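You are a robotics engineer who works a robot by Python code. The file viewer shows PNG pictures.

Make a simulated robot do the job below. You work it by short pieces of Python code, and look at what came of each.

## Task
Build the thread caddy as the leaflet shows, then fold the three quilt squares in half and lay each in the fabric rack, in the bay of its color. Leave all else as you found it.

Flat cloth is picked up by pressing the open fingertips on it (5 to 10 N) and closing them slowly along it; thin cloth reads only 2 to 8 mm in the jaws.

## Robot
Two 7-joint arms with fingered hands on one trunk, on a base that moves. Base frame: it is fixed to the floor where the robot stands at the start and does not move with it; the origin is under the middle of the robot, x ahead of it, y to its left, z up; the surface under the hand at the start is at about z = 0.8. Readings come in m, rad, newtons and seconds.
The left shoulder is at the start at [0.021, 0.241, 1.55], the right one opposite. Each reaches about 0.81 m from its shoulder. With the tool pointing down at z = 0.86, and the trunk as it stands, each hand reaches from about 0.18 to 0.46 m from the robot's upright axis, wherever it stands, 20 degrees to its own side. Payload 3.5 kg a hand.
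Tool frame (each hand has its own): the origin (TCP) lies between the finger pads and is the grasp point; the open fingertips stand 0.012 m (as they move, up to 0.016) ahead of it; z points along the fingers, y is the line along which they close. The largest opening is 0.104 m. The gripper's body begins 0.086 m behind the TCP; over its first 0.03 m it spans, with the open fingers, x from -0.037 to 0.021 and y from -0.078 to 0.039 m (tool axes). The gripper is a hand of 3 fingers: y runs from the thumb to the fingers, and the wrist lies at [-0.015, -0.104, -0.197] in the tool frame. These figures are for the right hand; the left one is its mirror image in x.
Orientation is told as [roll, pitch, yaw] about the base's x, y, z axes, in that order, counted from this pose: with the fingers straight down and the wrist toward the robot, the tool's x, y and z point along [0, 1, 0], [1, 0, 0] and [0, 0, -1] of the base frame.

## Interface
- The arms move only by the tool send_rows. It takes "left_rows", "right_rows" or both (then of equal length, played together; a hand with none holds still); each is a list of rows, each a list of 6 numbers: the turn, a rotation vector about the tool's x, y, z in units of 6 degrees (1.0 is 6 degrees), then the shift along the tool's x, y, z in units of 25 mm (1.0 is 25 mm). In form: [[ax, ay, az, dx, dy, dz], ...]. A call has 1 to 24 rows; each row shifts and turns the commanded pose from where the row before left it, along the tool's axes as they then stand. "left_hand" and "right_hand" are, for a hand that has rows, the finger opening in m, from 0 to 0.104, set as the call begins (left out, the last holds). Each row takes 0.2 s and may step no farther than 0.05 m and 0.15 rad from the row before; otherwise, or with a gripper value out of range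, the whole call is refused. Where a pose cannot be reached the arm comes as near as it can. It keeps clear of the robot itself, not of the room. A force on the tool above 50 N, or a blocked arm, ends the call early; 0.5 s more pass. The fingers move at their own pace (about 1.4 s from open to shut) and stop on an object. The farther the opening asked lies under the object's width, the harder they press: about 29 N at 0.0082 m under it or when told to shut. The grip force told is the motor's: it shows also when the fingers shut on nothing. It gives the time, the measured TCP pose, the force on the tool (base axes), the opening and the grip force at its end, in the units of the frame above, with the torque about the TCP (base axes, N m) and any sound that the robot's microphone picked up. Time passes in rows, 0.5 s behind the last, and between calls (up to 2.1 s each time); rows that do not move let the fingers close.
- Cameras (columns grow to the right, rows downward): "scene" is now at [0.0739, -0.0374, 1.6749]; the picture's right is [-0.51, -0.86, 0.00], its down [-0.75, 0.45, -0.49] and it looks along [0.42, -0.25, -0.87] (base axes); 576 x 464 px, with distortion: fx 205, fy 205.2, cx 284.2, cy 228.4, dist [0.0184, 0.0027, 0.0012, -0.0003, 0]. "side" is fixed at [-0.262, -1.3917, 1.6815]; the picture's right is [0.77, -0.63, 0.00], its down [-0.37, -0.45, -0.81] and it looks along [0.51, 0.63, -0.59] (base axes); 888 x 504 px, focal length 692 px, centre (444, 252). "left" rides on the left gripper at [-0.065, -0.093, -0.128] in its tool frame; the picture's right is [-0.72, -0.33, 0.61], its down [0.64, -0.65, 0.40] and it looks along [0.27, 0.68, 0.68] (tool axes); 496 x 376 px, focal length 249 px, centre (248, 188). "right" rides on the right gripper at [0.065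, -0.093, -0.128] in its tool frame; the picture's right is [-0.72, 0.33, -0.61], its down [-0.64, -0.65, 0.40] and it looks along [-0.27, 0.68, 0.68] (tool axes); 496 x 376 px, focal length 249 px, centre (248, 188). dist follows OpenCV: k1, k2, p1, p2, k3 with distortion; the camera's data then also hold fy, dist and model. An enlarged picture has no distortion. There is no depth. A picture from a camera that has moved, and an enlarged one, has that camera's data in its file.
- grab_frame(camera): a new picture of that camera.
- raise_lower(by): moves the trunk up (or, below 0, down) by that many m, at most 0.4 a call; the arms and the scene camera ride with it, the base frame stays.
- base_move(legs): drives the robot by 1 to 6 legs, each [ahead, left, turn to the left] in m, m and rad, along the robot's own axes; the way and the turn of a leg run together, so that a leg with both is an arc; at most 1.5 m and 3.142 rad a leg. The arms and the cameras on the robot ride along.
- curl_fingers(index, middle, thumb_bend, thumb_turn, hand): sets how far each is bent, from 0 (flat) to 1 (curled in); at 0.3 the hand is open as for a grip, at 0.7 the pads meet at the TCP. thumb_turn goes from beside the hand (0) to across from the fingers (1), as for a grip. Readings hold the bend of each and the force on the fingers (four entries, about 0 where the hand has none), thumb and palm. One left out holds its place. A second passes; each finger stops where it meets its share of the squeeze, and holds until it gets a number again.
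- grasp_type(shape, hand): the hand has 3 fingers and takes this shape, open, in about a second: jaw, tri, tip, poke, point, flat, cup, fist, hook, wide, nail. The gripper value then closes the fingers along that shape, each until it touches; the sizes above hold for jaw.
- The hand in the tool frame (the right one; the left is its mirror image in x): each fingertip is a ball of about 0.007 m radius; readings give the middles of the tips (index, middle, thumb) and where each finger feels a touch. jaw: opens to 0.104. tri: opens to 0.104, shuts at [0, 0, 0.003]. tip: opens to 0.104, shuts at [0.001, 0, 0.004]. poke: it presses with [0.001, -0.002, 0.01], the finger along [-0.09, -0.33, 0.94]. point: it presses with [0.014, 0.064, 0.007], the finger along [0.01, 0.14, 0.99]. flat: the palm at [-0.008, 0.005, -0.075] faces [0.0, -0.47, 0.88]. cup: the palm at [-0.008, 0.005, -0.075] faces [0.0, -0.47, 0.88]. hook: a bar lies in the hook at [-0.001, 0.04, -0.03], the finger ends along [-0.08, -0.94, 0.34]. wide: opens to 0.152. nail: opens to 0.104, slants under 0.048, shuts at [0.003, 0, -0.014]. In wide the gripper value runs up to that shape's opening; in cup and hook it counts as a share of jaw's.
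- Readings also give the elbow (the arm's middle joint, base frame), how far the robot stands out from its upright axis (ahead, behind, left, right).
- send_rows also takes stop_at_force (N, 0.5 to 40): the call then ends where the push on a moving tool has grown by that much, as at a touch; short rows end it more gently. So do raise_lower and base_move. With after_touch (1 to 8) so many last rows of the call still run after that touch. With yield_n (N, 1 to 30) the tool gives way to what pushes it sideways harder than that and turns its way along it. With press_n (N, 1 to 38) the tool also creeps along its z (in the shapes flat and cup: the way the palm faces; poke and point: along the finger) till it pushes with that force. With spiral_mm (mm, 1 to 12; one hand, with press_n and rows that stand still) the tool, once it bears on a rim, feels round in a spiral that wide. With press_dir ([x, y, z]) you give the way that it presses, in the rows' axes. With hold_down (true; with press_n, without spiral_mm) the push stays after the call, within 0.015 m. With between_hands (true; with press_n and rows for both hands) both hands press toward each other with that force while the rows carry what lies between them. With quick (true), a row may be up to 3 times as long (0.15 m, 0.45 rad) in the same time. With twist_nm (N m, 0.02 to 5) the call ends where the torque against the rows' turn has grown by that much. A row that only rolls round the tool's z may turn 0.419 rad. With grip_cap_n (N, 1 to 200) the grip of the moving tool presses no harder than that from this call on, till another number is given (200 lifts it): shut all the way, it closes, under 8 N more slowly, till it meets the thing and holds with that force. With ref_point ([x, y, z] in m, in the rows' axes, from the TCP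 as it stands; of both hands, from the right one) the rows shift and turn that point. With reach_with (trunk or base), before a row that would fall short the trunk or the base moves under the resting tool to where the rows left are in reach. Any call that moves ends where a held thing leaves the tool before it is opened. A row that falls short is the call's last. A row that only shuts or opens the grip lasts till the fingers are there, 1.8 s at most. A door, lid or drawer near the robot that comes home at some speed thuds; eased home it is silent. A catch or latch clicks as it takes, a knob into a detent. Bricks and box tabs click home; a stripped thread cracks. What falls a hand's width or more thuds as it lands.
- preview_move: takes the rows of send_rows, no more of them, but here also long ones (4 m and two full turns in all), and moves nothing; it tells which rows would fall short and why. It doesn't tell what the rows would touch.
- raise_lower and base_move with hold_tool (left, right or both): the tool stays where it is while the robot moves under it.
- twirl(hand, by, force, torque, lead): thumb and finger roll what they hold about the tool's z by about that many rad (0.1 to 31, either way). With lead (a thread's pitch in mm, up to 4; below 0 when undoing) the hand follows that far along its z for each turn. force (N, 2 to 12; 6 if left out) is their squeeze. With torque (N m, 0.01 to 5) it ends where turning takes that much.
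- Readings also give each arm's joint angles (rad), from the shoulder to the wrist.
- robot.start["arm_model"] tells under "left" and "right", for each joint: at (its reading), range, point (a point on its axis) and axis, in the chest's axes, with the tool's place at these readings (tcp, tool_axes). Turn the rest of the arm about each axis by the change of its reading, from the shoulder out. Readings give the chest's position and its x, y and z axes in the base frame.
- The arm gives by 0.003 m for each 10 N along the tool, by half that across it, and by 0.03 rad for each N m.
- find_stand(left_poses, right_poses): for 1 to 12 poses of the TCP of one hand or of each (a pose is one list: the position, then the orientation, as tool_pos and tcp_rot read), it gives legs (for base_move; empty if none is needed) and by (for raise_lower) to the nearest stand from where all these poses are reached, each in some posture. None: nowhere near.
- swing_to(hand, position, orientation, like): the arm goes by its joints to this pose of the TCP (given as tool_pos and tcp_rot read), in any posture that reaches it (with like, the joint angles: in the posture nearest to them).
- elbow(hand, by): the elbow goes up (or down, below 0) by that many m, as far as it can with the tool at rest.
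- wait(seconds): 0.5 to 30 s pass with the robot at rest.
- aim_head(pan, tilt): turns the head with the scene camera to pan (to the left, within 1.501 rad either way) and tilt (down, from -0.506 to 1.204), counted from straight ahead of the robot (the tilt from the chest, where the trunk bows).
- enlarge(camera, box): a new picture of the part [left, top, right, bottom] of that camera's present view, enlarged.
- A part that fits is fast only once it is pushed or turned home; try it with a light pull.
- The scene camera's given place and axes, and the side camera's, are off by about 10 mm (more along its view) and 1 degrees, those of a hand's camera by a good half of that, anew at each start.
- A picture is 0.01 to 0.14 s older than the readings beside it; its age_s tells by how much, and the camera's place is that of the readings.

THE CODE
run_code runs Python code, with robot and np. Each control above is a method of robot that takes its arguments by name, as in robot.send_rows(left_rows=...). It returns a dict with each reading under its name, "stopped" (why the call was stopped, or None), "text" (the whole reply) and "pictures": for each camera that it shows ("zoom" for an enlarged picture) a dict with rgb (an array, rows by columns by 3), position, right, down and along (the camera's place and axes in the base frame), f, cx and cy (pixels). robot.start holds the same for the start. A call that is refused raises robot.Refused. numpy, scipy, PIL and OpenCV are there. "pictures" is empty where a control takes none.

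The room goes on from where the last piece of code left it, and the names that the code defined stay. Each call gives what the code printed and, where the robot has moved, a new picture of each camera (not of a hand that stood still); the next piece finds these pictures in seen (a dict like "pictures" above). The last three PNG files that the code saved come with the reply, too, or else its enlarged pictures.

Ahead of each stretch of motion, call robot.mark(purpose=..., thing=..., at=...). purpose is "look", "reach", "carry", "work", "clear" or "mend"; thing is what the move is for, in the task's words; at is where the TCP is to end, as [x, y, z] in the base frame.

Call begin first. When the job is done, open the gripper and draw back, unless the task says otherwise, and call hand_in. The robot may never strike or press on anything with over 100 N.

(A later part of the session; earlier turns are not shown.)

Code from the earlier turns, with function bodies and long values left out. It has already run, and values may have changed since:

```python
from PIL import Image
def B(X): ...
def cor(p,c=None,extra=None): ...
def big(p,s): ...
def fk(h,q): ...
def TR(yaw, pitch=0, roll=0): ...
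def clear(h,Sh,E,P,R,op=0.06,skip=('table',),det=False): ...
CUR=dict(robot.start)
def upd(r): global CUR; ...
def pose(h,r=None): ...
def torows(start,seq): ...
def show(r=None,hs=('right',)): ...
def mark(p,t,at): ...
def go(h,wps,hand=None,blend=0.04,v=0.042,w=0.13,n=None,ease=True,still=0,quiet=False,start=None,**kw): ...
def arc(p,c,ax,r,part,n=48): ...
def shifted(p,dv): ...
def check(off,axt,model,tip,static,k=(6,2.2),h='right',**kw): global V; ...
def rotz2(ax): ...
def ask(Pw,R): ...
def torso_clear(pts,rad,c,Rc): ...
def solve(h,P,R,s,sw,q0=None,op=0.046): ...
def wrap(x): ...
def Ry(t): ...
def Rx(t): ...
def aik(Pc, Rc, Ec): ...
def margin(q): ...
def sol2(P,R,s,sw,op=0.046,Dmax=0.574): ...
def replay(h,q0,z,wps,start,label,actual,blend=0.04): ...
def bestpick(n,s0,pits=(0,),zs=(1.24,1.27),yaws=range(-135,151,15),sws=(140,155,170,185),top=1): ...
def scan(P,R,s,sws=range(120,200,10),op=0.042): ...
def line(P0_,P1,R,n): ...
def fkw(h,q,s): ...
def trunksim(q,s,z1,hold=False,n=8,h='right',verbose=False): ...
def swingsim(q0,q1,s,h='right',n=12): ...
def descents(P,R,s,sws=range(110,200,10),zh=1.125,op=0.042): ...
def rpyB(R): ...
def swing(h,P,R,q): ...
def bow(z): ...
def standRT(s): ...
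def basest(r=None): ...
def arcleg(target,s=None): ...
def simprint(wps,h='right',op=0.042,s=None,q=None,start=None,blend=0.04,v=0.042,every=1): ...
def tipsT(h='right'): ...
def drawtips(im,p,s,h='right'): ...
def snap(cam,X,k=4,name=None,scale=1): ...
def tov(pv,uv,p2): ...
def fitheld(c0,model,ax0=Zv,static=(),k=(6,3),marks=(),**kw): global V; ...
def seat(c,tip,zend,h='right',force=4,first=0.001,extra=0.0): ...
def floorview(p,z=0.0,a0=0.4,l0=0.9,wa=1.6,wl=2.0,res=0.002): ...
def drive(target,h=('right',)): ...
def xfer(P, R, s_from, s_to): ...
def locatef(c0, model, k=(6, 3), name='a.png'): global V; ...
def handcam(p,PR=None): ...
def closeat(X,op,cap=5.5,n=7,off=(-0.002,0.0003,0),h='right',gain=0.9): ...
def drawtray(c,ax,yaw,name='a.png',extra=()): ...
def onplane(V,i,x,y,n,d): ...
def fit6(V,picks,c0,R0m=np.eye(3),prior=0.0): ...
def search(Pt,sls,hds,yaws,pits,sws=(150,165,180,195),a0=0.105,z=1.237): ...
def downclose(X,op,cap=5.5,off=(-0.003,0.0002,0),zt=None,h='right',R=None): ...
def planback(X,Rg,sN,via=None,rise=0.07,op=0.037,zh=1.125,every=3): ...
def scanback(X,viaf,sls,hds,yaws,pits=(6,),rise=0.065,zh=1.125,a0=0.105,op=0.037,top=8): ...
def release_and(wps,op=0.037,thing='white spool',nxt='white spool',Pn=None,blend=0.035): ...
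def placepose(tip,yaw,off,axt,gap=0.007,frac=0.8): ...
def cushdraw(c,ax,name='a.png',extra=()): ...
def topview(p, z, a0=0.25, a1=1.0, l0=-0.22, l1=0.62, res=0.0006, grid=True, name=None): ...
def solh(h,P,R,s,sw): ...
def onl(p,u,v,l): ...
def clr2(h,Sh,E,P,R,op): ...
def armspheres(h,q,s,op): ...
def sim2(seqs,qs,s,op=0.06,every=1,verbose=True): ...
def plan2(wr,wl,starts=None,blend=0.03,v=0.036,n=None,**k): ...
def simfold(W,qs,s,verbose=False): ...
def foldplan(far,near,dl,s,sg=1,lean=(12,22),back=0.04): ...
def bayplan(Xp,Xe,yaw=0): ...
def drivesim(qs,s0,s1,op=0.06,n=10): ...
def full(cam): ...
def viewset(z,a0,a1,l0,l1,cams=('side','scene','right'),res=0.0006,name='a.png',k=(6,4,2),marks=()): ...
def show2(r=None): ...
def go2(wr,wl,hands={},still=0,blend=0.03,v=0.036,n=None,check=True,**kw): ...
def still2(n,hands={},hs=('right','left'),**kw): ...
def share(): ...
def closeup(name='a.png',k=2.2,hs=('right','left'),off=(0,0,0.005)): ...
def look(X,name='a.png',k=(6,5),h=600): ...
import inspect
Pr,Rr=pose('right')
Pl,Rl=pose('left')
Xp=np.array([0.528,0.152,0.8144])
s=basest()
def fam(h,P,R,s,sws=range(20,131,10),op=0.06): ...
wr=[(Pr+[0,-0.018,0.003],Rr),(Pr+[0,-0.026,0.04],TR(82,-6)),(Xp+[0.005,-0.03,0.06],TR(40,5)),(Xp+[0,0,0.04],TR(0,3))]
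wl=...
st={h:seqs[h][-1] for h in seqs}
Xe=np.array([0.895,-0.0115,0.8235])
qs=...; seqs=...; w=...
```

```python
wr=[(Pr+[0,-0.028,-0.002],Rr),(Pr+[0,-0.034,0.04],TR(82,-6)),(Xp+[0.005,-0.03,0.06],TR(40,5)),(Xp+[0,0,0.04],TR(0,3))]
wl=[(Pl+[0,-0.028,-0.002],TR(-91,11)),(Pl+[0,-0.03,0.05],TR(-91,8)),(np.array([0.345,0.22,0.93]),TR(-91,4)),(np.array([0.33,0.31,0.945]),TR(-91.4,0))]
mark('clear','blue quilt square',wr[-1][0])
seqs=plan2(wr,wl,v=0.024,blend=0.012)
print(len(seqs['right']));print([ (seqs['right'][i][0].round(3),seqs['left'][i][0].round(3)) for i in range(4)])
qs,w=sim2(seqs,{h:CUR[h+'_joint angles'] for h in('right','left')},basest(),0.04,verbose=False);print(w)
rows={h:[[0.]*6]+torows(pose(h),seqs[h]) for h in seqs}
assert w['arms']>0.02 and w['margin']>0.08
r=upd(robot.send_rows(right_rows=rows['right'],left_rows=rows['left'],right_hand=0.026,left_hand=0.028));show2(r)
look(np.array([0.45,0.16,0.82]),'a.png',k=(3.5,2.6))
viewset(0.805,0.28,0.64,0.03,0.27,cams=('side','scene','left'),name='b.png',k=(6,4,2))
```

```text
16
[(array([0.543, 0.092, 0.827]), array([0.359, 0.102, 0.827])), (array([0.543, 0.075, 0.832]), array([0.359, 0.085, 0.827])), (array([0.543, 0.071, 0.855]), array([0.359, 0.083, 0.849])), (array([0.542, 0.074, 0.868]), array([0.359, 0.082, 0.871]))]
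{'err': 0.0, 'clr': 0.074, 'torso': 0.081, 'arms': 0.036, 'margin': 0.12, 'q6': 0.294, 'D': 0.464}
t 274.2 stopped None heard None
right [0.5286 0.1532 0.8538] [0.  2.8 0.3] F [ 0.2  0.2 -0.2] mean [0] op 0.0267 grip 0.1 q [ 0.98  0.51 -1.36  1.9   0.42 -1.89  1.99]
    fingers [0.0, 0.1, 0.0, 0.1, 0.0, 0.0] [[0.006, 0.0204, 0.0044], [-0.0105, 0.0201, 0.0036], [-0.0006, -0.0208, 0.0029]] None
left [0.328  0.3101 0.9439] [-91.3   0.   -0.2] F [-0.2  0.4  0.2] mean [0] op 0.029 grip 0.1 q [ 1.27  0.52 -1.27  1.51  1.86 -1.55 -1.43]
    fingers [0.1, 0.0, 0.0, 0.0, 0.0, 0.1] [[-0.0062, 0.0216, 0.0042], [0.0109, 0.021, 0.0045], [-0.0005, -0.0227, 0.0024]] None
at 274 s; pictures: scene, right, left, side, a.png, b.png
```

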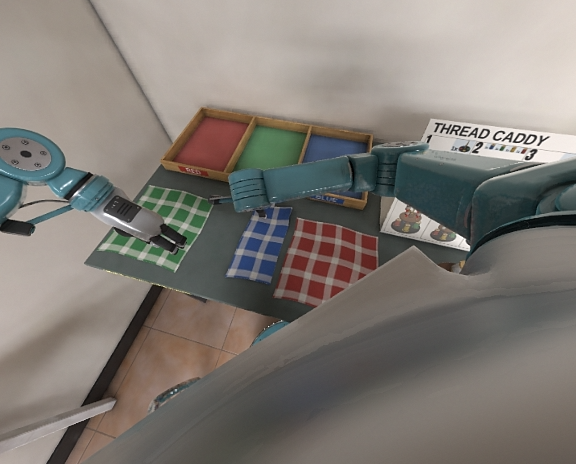

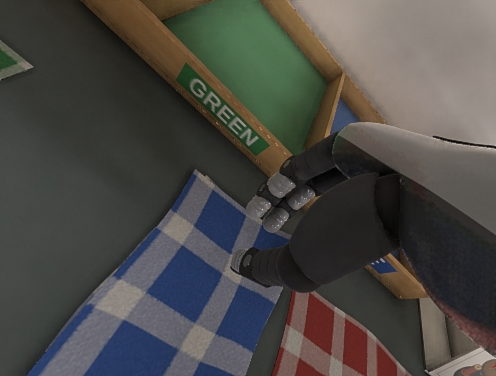

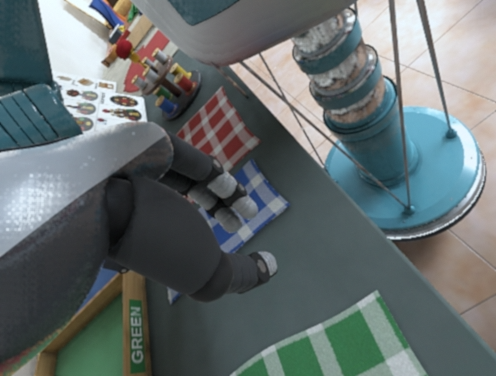

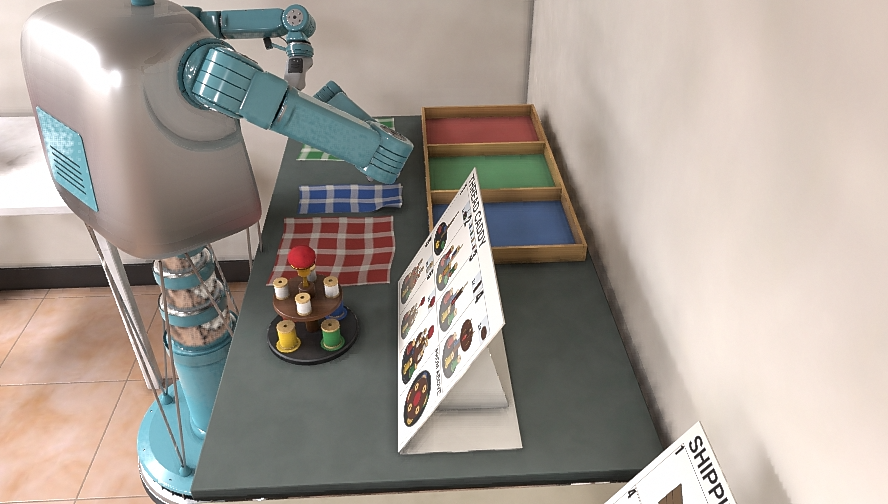

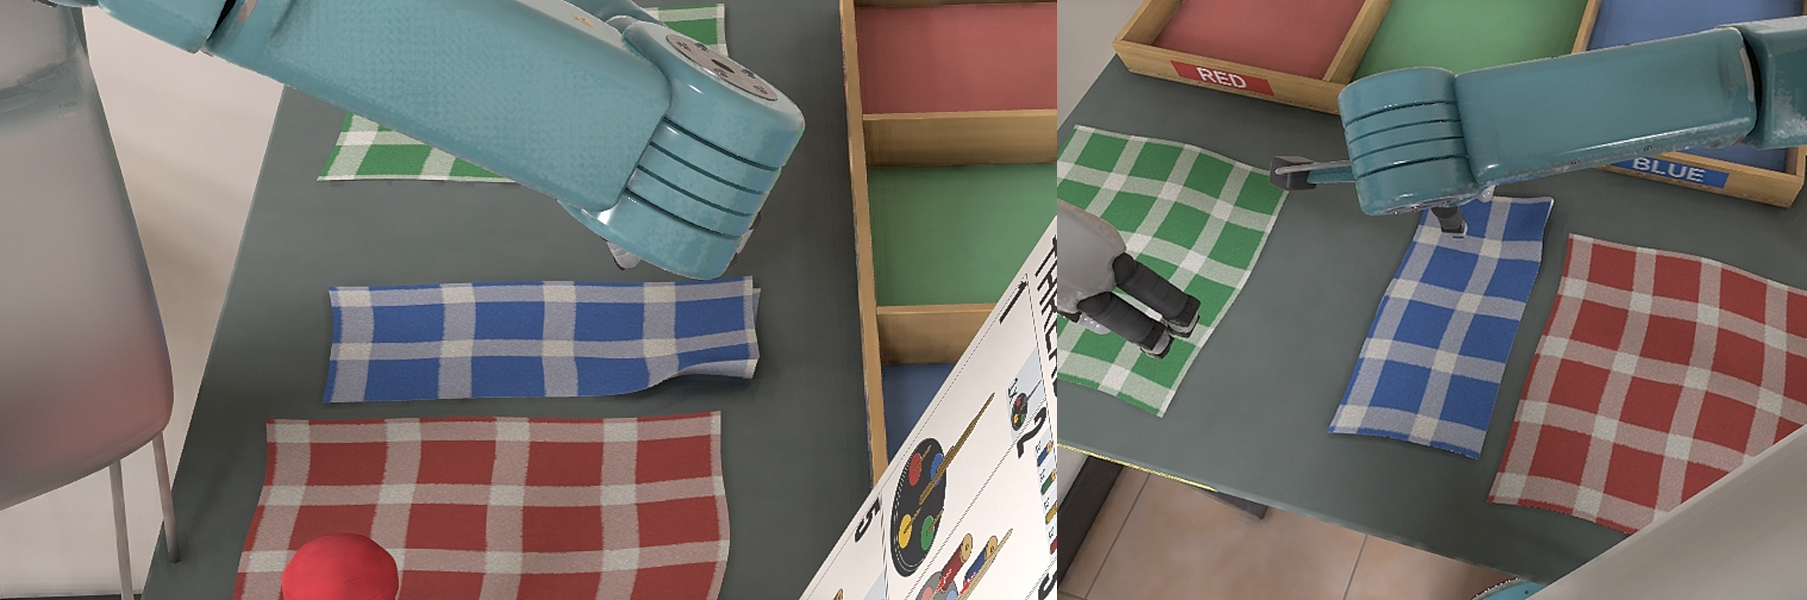

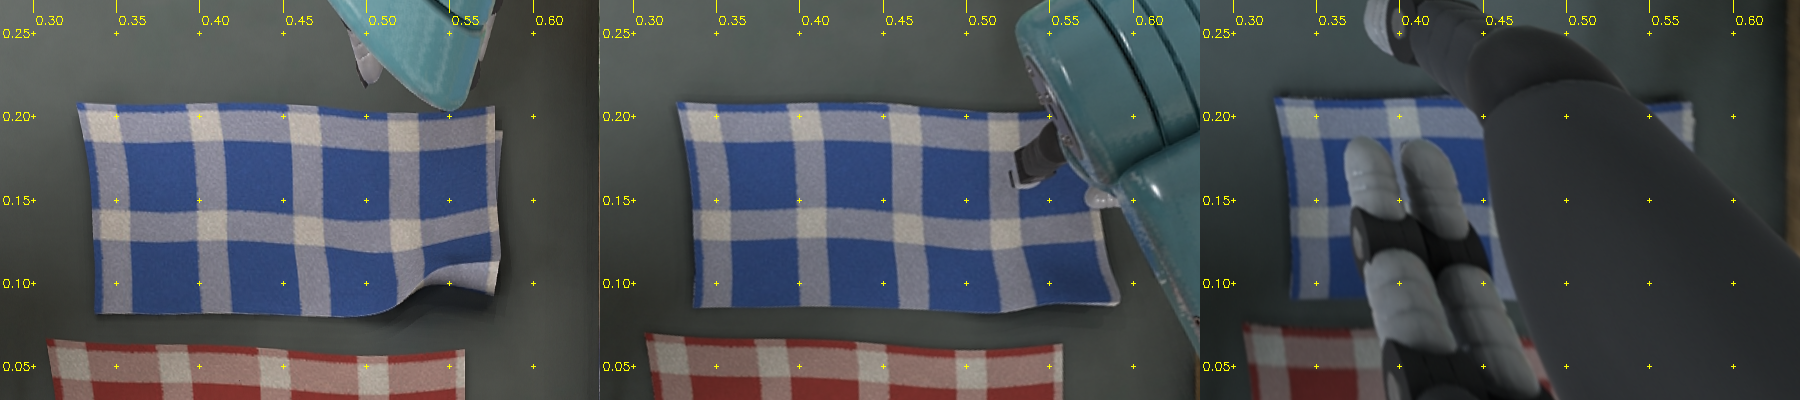

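```python
look(np.array([0.55,0.13,0.81]),'a.png',k=(8,7))
p=snap('right',np.array([0.56,0.15,0.805]),2.0);Image.fromarray(big(p,2.0)).save('b.png')
p=snap('left',np.array([0.33,0.15,0.805]),3.0);Image.fromarray(big(p,1.5)).save('c.png')
```

```text
at 274 s; pictures: a.png, b.png, c.png
```

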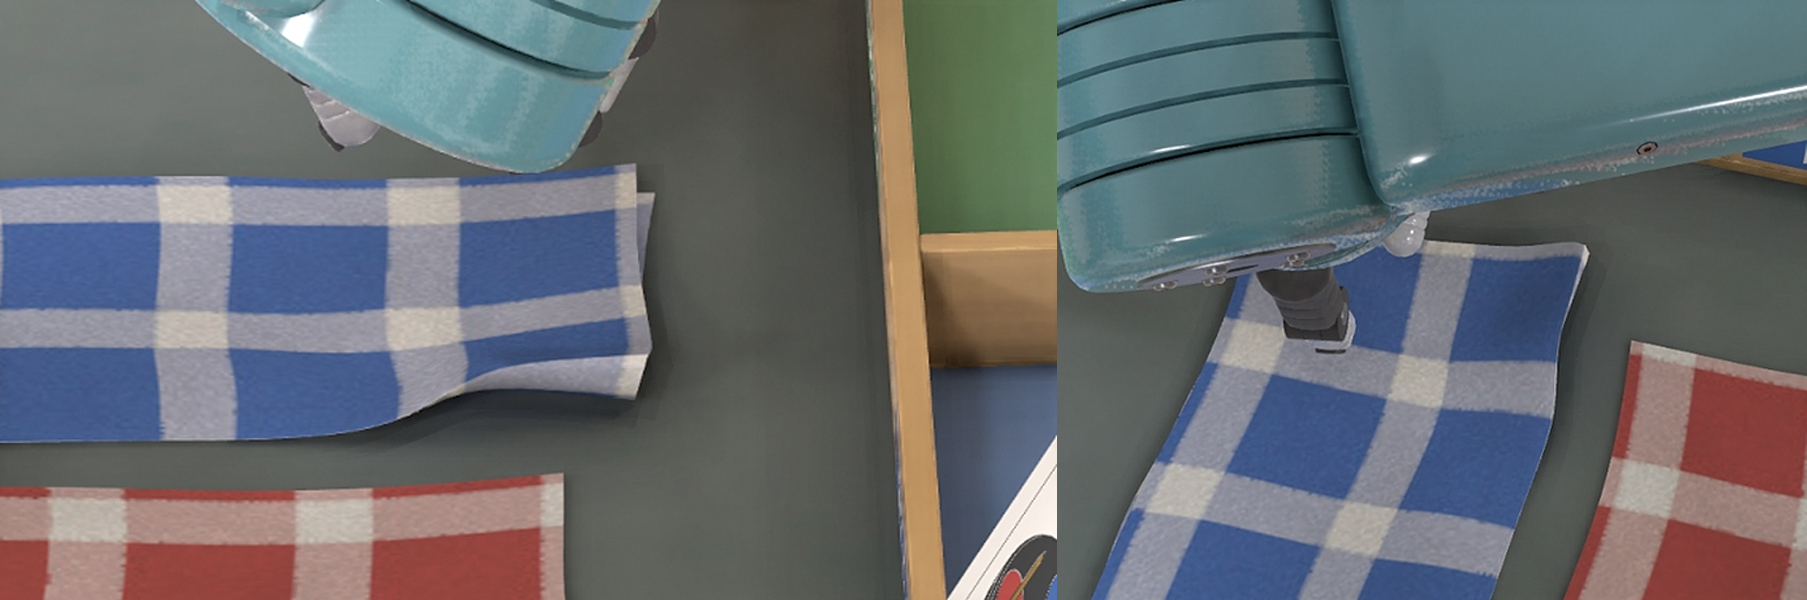

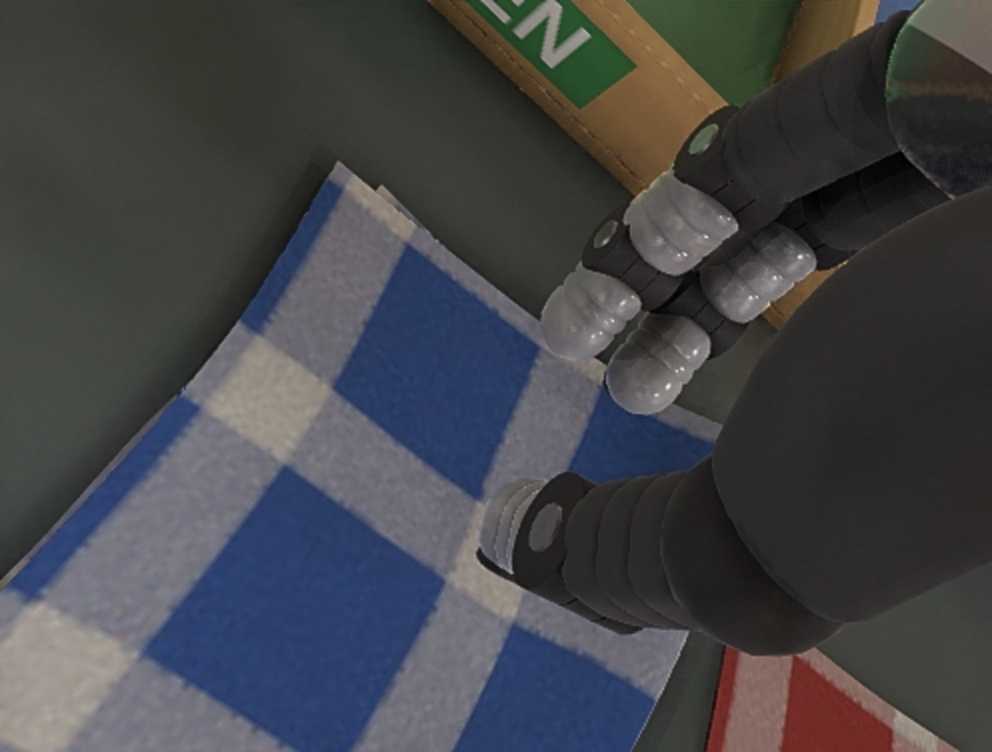

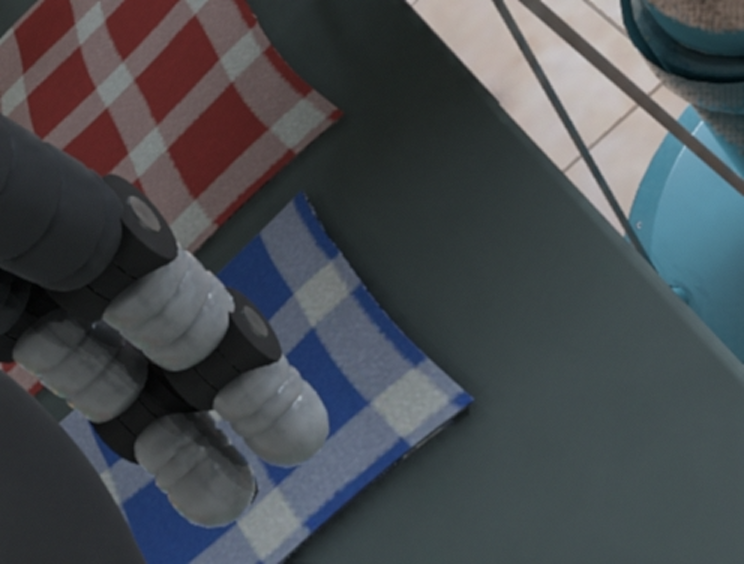

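```python
Xp=np.array([0.529,0.146,0.8205])
mark('reach','folded blue quilt square',Xp-[0,0,0.006])
r=go('right',[(Xp,TR(0,0))],hand=0.06,v=0.014)
r=still2(5,hs=('right',),press_n=6.5);share()
closeup('a.png',k=1.6,hs=('right',))
```

```text
t 275.6 stopped None stand [ 0.1282 -0.028  44.8268  1.2351]
right P [0.5295 0.1449 0.8212] ypr [ 0.1  0.1 -0. ] F [ 0.3 -0.1  0.6] op 0.0586 grip 0.0 
   q [0.948, 0.503, -1.436, 1.841, 0.333, -1.831, 2.033] E [ 0.547  -0.1216  1.0533] sw 69 D 0.397 clr (np.float64(0.05316850984687424), 'rf')
   fingers [0.0, 0.0, 0.1, 0.0, 0.0, 0.0] [[0.006, 0.0373, 0.0045], [-0.0112, 0.0374, 0.0037], [-0.0005, -0.038, 0.0027]]
{"right joints allow a turn about the tool's z of": [1.047, -1.745]}
   miss mm [ 0.5 -1.1  0.7]
t 276.8 stopped None heard None
right [0.5297 0.147  0.8134] [ 0.  -0.2  0.1] F [-0.5 -1.4  7.1] mean [-0.1 -0.   1.6] op 0.0588 grip 0.2 q [ 0.94  0.5  -1.44  1.82  0.31 -1.81  2.04]
    fingers [0.0, 0.0, 0.0, 0.0, 0.0, 0.0] [[0.006, 0.0373, 0.0045], [-0.0113, 0.0358, 0.003], [-0.0005, -0.038, 0.0027]] None
left [0.3277 0.31   0.9437] [-91.3   0.   -0.2] F [ 0.6  0.4 -0.3] mean [-0.   0.   0.2] op 0.029 grip 0.0 q [ 1.27  0.52 -1.27  1.51  1.86 -1.55 -1.43]
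    fingers [0.0, 0.0, 0.0, 0.0, 0.1, 0.1] [[-0.0062, 0.0216, 0.0042], [0.0109, 0.021, 0.0045], [-0.0005, -0.0227, 0.0024]] None
right F tool [-1.3 -0.5 -7.1] M tool [-0.196 -0.031  0.01 ] centre of pressure x,y [-0.0044  0.0275]
left F tool [ 0.6 -0.4  0.3] M tool [0.01 0.03 0.02] centre of pressure x,y [-0.1003  0.0345]
at 277 s; pictures: scene, right, side, a.png
```

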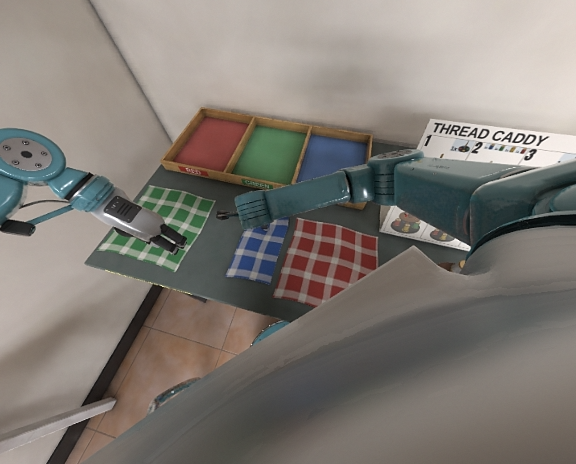

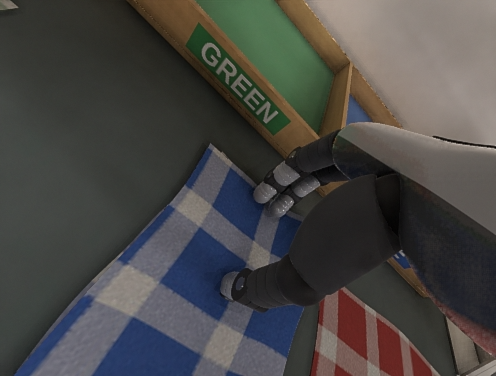

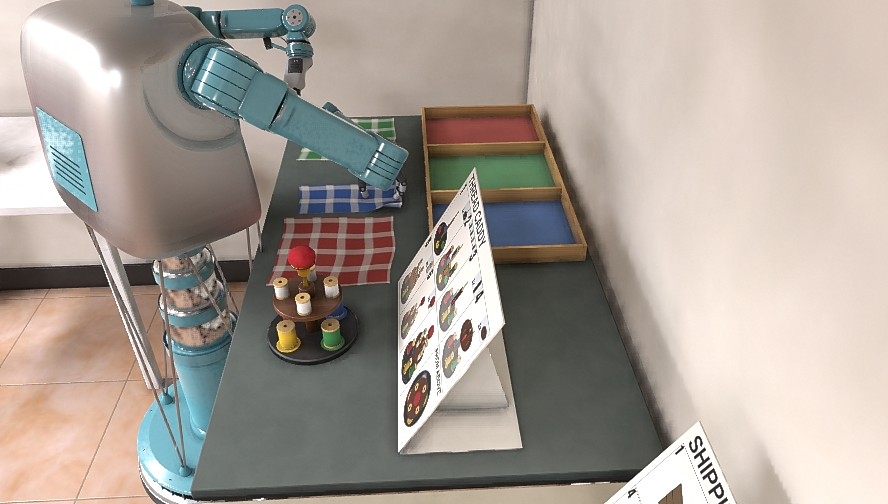

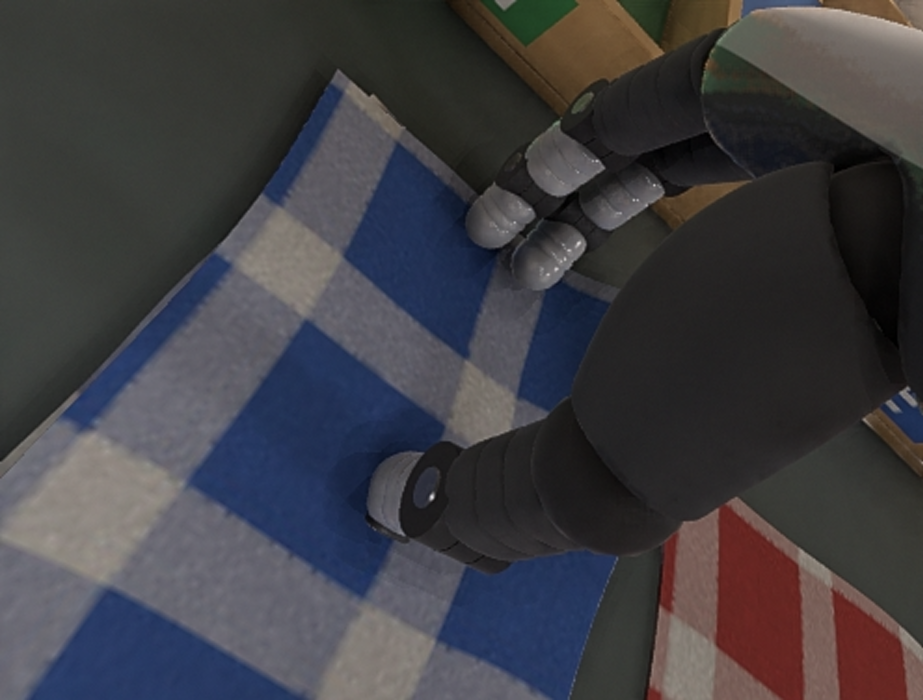

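```python
mark('work','folded blue quilt square',pose('right')[0])
r=upd(robot.send_rows(right_rows=[[-0.09,0,0,0,0,0]]+[[0.]*6]*6,right_hand=0.0,press_n=7,grip_cap_n=18));show(r,('right',));share()
closeup('a.png',k=1.6,hs=('right',));look(np.array([0.5,0.14,0.81]),'b.png',k=(5,4))
```

```text
t 278.7 stopped None stand [ 0.1271 -0.0266 44.8259  1.2356]
right P [0.5295 0.1475 0.8134] ypr [-0.  -0.5  0.2] F [0.6 0.2 5.5] op 0.029 grip 0.0 
   q [0.934, 0.494, -1.445, 1.817, 0.307, -1.813, 2.04] E [ 0.5414 -0.1185  1.0488] sw 69 D 0.402 clr (np.float64(0.06674270942372011), 'rf')
   fingers [0.0, 0.1, 0.0, 0.1, 0.0, 0.0] [[0.0061, 0.0185, 0.003], [-0.0108, 0.0175, 0.0038], [-0.0003, -0.0246, 0.0029]]
{'left_mean force': [0.06, 0.1, -0.09], 'right_mean force': [0.46, -0.73, 6.82], "right joints allow a turn about the tool's z of": [1.047, -1.745]}
right F tool [ 0.2  0.6 -5.5] M tool [-0.036  0.001  0.01 ] centre of pressure x,y [0.0003 0.0066]
left F tool [ 0.1 -0.9 -0.2] M tool [ 0.02  0.01 -0.  ] centre of pressure x,y [ 0.0492 -0.1003]
at 280 s; pictures: scene, right, side, a.png, b.png
```

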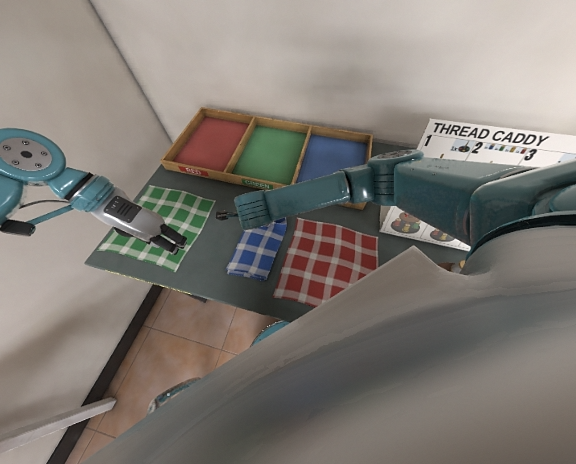

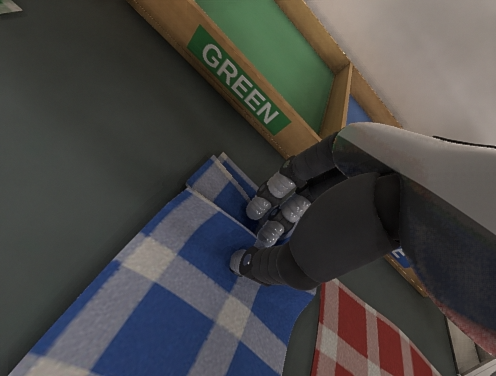

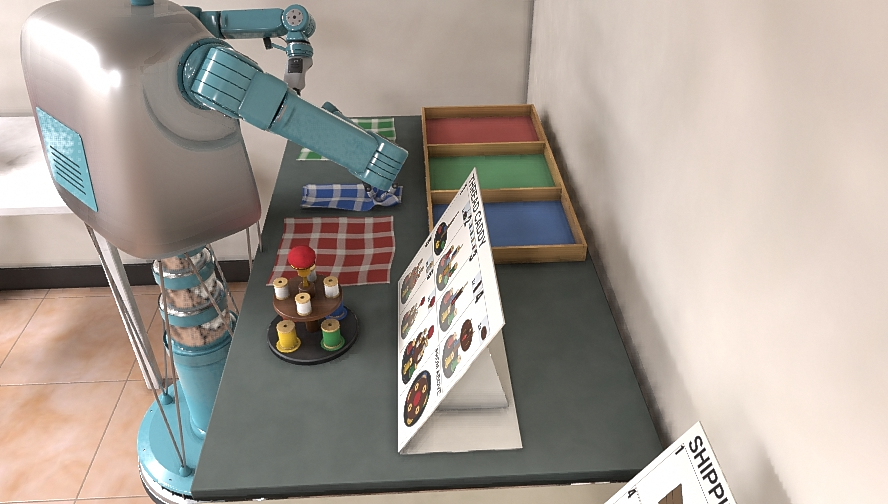

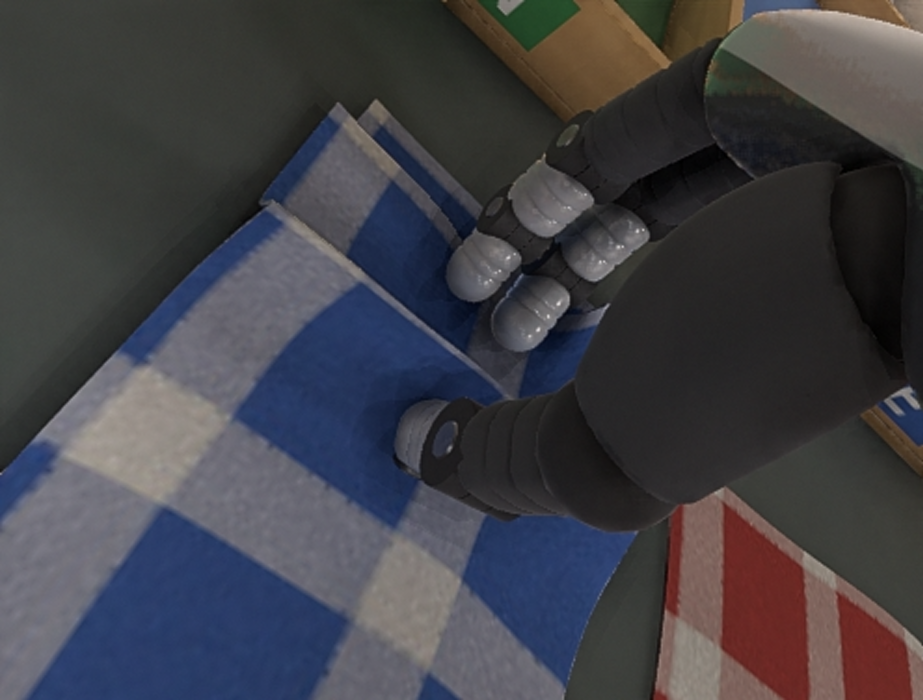

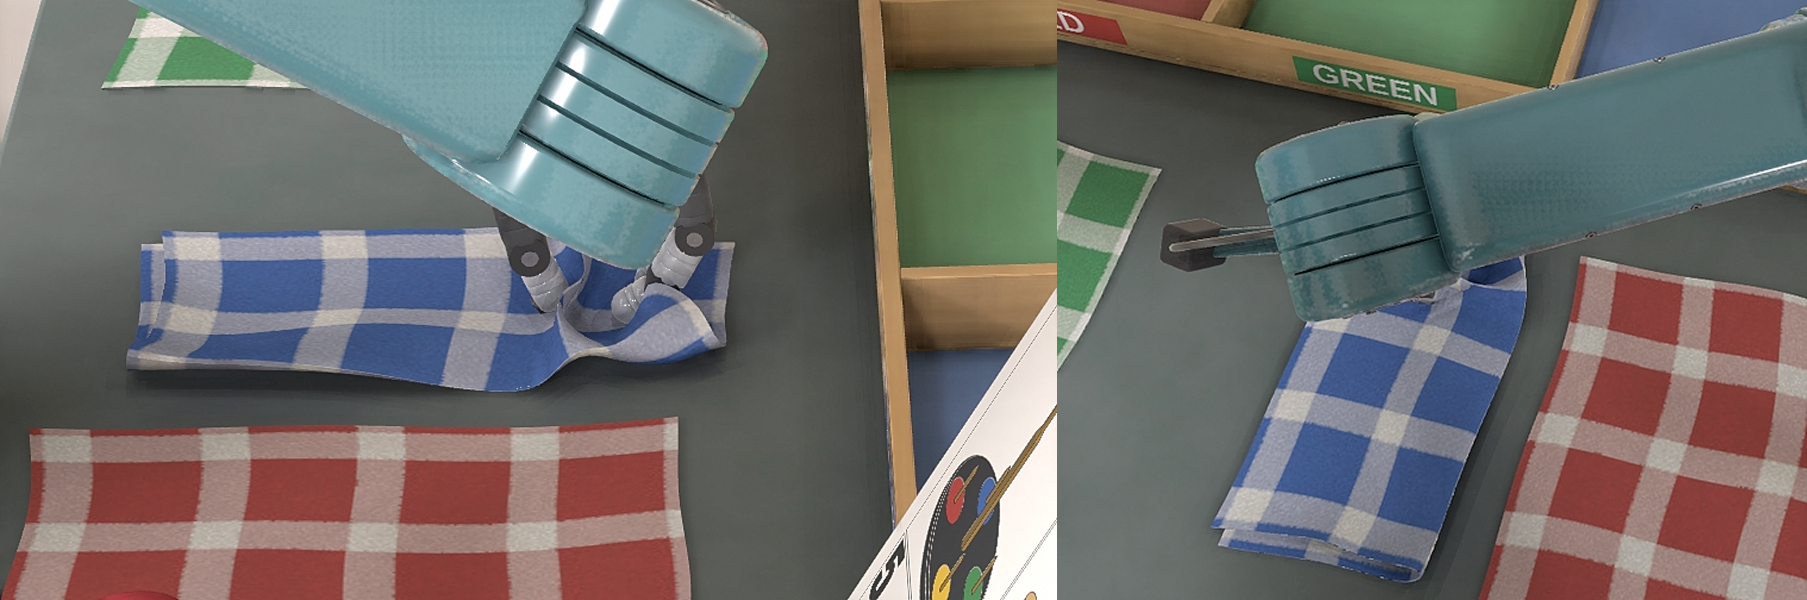

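```python
r=robot.grab_frame(camera='right');print(r['text'][:1500])
viewset(0.805,0.30,0.62,0.05,0.25,cams=('side','scene','right'),name='b.png',k=(6,4,2),res=0.00055)
look(np.array([0.54,0.14,0.81]),'a.png',k=(9,7))
```

```text
taken
at 281 s; pictures: b.png, a.png
```

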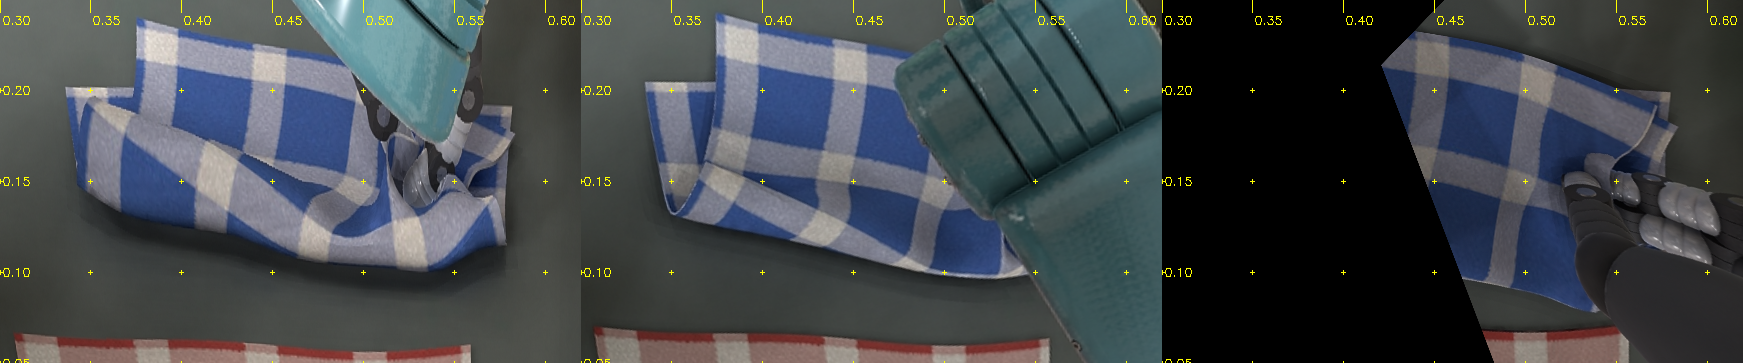

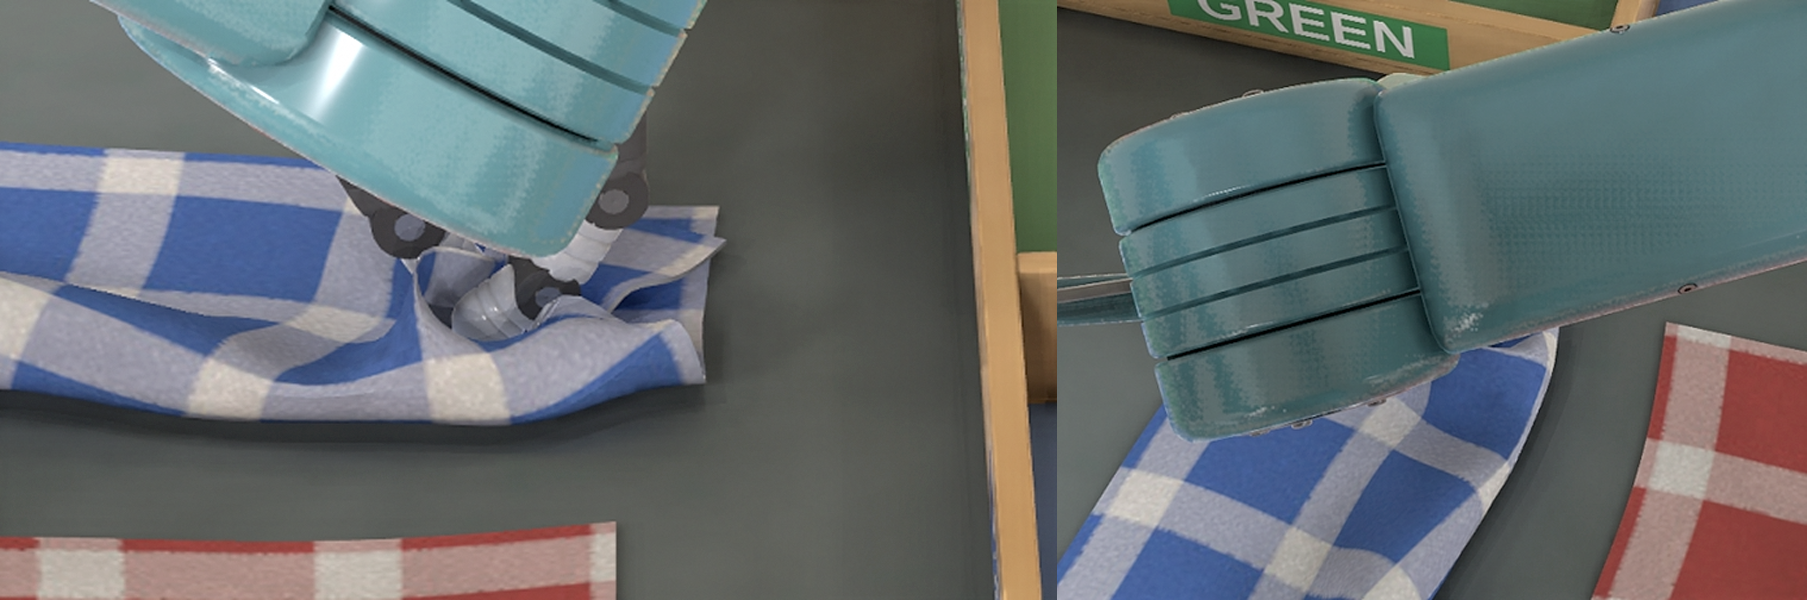

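```python
print({k:v for k,v in CUR.items() if k!='text' and not k.startswith('left') and not k.startswith('right')})
for q4 in(0.035,0.2,0.3,0.4,0.5,0.7,0.9):
    pts=fk('right',np.array([0,0.3,0,q4,0,0,0]))[2];print(q4,round(np.linalg.norm(pts[5]-pts[1]),4),round(np.linalg.norm(pts[6]-pts[5]),4))
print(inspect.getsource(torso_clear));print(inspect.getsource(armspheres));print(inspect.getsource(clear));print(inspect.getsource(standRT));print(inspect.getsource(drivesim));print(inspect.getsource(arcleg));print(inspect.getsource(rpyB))
def pz(P,R): return [float(x) for x in B(np.array(P))]+rpyB(R)
for an,af in((0.68,0.86),(0.62,0.80),(0.58,0.76)):
    r=robot.find_stand(left_poses=[pz([an,-0.06,0.83],TR(-90))],right_poses=[pz([af,-0.06,0.83],TR(90))]);print(r['text'])
```

```text
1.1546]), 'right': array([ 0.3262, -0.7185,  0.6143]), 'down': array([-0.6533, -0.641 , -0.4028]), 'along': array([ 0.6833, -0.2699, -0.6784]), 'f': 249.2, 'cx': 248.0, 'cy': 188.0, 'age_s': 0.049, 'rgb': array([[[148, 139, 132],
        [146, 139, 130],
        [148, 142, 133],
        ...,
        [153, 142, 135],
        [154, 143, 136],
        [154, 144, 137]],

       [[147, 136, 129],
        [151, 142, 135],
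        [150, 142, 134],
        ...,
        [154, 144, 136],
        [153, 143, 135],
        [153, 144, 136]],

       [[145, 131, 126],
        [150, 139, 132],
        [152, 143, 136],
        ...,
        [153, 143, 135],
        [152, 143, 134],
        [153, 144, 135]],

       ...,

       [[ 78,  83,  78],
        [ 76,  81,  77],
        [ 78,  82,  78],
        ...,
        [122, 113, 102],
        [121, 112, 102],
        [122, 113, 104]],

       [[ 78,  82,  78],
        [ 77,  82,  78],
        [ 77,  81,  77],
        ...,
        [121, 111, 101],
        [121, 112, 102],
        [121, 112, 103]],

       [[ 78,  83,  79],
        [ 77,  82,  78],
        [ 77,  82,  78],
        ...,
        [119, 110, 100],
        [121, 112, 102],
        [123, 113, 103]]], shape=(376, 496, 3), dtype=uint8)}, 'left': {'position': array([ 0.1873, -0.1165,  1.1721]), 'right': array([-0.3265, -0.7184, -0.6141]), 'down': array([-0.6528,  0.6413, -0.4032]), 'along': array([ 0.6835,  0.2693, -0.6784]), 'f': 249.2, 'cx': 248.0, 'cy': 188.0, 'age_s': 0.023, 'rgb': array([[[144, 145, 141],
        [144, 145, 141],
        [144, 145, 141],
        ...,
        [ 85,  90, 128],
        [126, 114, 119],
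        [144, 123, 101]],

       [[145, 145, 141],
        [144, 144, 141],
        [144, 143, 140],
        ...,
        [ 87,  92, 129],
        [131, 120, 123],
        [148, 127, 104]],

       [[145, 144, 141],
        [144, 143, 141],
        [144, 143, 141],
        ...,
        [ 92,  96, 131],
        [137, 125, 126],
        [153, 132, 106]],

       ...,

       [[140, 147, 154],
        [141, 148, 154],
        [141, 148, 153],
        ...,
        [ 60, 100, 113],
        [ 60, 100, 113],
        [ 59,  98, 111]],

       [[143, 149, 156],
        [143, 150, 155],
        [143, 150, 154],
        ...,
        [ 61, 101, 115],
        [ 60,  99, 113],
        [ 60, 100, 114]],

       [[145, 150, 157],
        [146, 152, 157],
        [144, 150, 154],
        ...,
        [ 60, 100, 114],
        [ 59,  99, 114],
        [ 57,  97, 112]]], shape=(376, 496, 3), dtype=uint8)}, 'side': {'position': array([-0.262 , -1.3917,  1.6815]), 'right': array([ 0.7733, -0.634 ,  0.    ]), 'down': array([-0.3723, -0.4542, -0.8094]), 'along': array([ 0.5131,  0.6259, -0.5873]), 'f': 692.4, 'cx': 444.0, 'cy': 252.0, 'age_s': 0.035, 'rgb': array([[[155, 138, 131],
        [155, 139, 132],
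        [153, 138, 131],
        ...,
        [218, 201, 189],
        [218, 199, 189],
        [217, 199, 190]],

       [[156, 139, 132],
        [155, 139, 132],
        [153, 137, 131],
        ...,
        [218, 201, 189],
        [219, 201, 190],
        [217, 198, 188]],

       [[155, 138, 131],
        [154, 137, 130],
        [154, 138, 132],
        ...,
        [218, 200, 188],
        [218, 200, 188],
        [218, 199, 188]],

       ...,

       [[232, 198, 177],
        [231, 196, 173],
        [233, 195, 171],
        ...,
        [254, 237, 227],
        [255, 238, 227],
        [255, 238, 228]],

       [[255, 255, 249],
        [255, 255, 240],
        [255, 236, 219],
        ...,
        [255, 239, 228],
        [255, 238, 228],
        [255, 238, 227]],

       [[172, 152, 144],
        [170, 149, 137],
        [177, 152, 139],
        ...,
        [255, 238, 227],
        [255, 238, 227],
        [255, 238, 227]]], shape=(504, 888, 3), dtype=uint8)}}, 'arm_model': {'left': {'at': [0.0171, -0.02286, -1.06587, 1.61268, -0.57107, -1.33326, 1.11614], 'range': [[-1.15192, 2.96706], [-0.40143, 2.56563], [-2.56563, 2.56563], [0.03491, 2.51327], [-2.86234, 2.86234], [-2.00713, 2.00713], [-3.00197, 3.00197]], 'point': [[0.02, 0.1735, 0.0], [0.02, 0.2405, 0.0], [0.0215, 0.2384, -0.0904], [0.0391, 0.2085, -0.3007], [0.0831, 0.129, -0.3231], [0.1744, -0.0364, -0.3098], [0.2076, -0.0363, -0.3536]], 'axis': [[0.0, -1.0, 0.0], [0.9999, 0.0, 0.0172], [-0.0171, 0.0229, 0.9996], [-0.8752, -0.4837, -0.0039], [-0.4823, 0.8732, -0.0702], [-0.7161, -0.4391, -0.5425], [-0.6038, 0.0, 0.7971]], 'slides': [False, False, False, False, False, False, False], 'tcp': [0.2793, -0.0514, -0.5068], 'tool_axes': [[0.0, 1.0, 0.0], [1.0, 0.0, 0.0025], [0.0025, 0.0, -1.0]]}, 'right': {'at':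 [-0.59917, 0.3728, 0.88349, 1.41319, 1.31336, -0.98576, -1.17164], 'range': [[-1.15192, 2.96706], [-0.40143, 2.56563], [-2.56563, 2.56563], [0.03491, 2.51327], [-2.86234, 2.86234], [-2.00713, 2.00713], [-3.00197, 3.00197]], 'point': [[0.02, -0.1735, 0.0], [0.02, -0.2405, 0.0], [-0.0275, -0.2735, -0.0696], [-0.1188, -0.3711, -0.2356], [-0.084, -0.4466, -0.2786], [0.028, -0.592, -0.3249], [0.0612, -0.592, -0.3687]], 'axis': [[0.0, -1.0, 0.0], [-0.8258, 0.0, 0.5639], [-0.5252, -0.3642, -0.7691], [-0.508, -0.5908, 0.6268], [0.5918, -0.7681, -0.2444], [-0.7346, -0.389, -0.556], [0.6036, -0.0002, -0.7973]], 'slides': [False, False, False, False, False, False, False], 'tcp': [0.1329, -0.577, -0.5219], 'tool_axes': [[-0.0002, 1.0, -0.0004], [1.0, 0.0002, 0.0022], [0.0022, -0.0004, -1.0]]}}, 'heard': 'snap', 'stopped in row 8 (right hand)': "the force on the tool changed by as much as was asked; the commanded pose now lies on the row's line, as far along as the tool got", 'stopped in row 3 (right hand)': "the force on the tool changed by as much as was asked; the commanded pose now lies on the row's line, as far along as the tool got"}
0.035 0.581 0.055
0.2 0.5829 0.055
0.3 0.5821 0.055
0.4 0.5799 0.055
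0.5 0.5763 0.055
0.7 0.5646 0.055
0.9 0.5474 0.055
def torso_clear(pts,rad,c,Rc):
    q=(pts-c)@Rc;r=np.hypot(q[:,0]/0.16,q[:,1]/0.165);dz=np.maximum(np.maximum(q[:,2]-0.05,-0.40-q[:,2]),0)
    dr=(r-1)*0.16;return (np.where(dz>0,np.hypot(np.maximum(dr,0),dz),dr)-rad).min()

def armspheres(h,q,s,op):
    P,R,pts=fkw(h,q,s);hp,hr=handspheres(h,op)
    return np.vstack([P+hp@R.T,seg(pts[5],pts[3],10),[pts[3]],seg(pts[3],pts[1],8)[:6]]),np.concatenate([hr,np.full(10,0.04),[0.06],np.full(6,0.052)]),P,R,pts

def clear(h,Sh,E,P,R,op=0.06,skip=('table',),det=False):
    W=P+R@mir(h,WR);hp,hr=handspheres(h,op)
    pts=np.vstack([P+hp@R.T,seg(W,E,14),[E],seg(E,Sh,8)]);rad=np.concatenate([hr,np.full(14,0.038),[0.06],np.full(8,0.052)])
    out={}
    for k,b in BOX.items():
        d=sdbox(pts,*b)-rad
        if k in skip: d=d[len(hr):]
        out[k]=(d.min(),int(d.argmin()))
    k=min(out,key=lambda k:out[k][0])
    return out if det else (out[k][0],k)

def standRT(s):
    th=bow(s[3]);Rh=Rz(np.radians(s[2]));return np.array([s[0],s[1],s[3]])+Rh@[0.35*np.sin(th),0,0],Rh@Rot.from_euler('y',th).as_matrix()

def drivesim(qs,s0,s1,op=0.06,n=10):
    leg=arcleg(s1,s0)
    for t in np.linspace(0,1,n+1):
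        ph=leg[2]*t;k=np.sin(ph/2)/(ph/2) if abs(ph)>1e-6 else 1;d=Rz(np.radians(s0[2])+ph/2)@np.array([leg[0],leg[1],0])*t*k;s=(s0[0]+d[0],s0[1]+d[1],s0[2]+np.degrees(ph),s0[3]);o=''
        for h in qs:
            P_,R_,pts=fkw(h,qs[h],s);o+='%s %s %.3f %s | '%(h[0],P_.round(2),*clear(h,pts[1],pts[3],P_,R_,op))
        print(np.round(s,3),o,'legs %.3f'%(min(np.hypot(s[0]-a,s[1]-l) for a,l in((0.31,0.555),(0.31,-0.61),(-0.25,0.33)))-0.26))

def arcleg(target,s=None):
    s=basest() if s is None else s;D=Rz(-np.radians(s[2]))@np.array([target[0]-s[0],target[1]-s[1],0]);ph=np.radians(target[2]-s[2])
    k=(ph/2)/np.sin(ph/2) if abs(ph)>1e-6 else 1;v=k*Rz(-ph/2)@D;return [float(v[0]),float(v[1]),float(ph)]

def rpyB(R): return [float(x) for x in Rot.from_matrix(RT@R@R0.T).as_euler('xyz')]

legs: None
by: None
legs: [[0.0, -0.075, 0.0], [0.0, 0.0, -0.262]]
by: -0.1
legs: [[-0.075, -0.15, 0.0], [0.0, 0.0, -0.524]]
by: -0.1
at 281 s; pictures: scene, right, side
```

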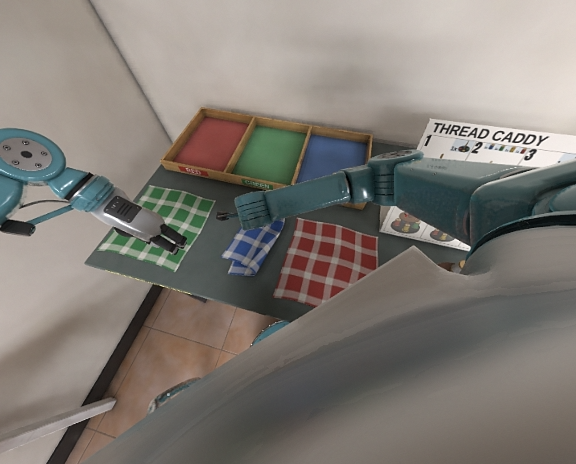

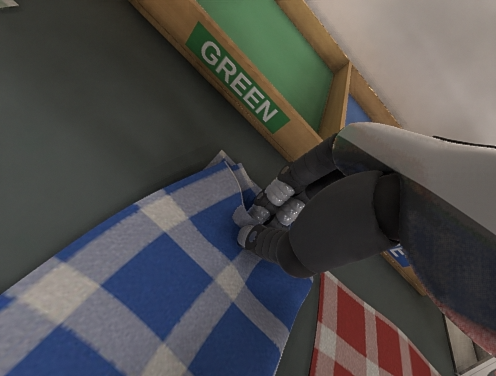

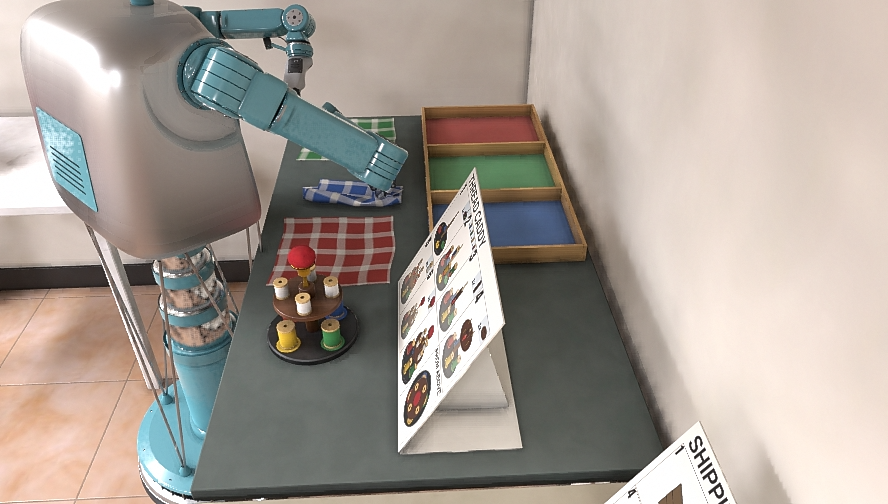

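```python
Xc=np.array([0.40,0.15,0.82])
pS=cor(snap('side',Xc,7));pC=cor(snap('scene',Xc,6));pL=cor(snap('left',Xc,2.5))
for n,p in(('a',pS),('b',pC),('c',pL)):
    print(p['rgb'].shape);Image.fromarray(big(p,1.5)).save(n+'.png')
```

```text
(504, 888, 3)
(461, 576, 3)
(376, 496, 3)
at 281 s; pictures: a.png, b.png, c.png
```

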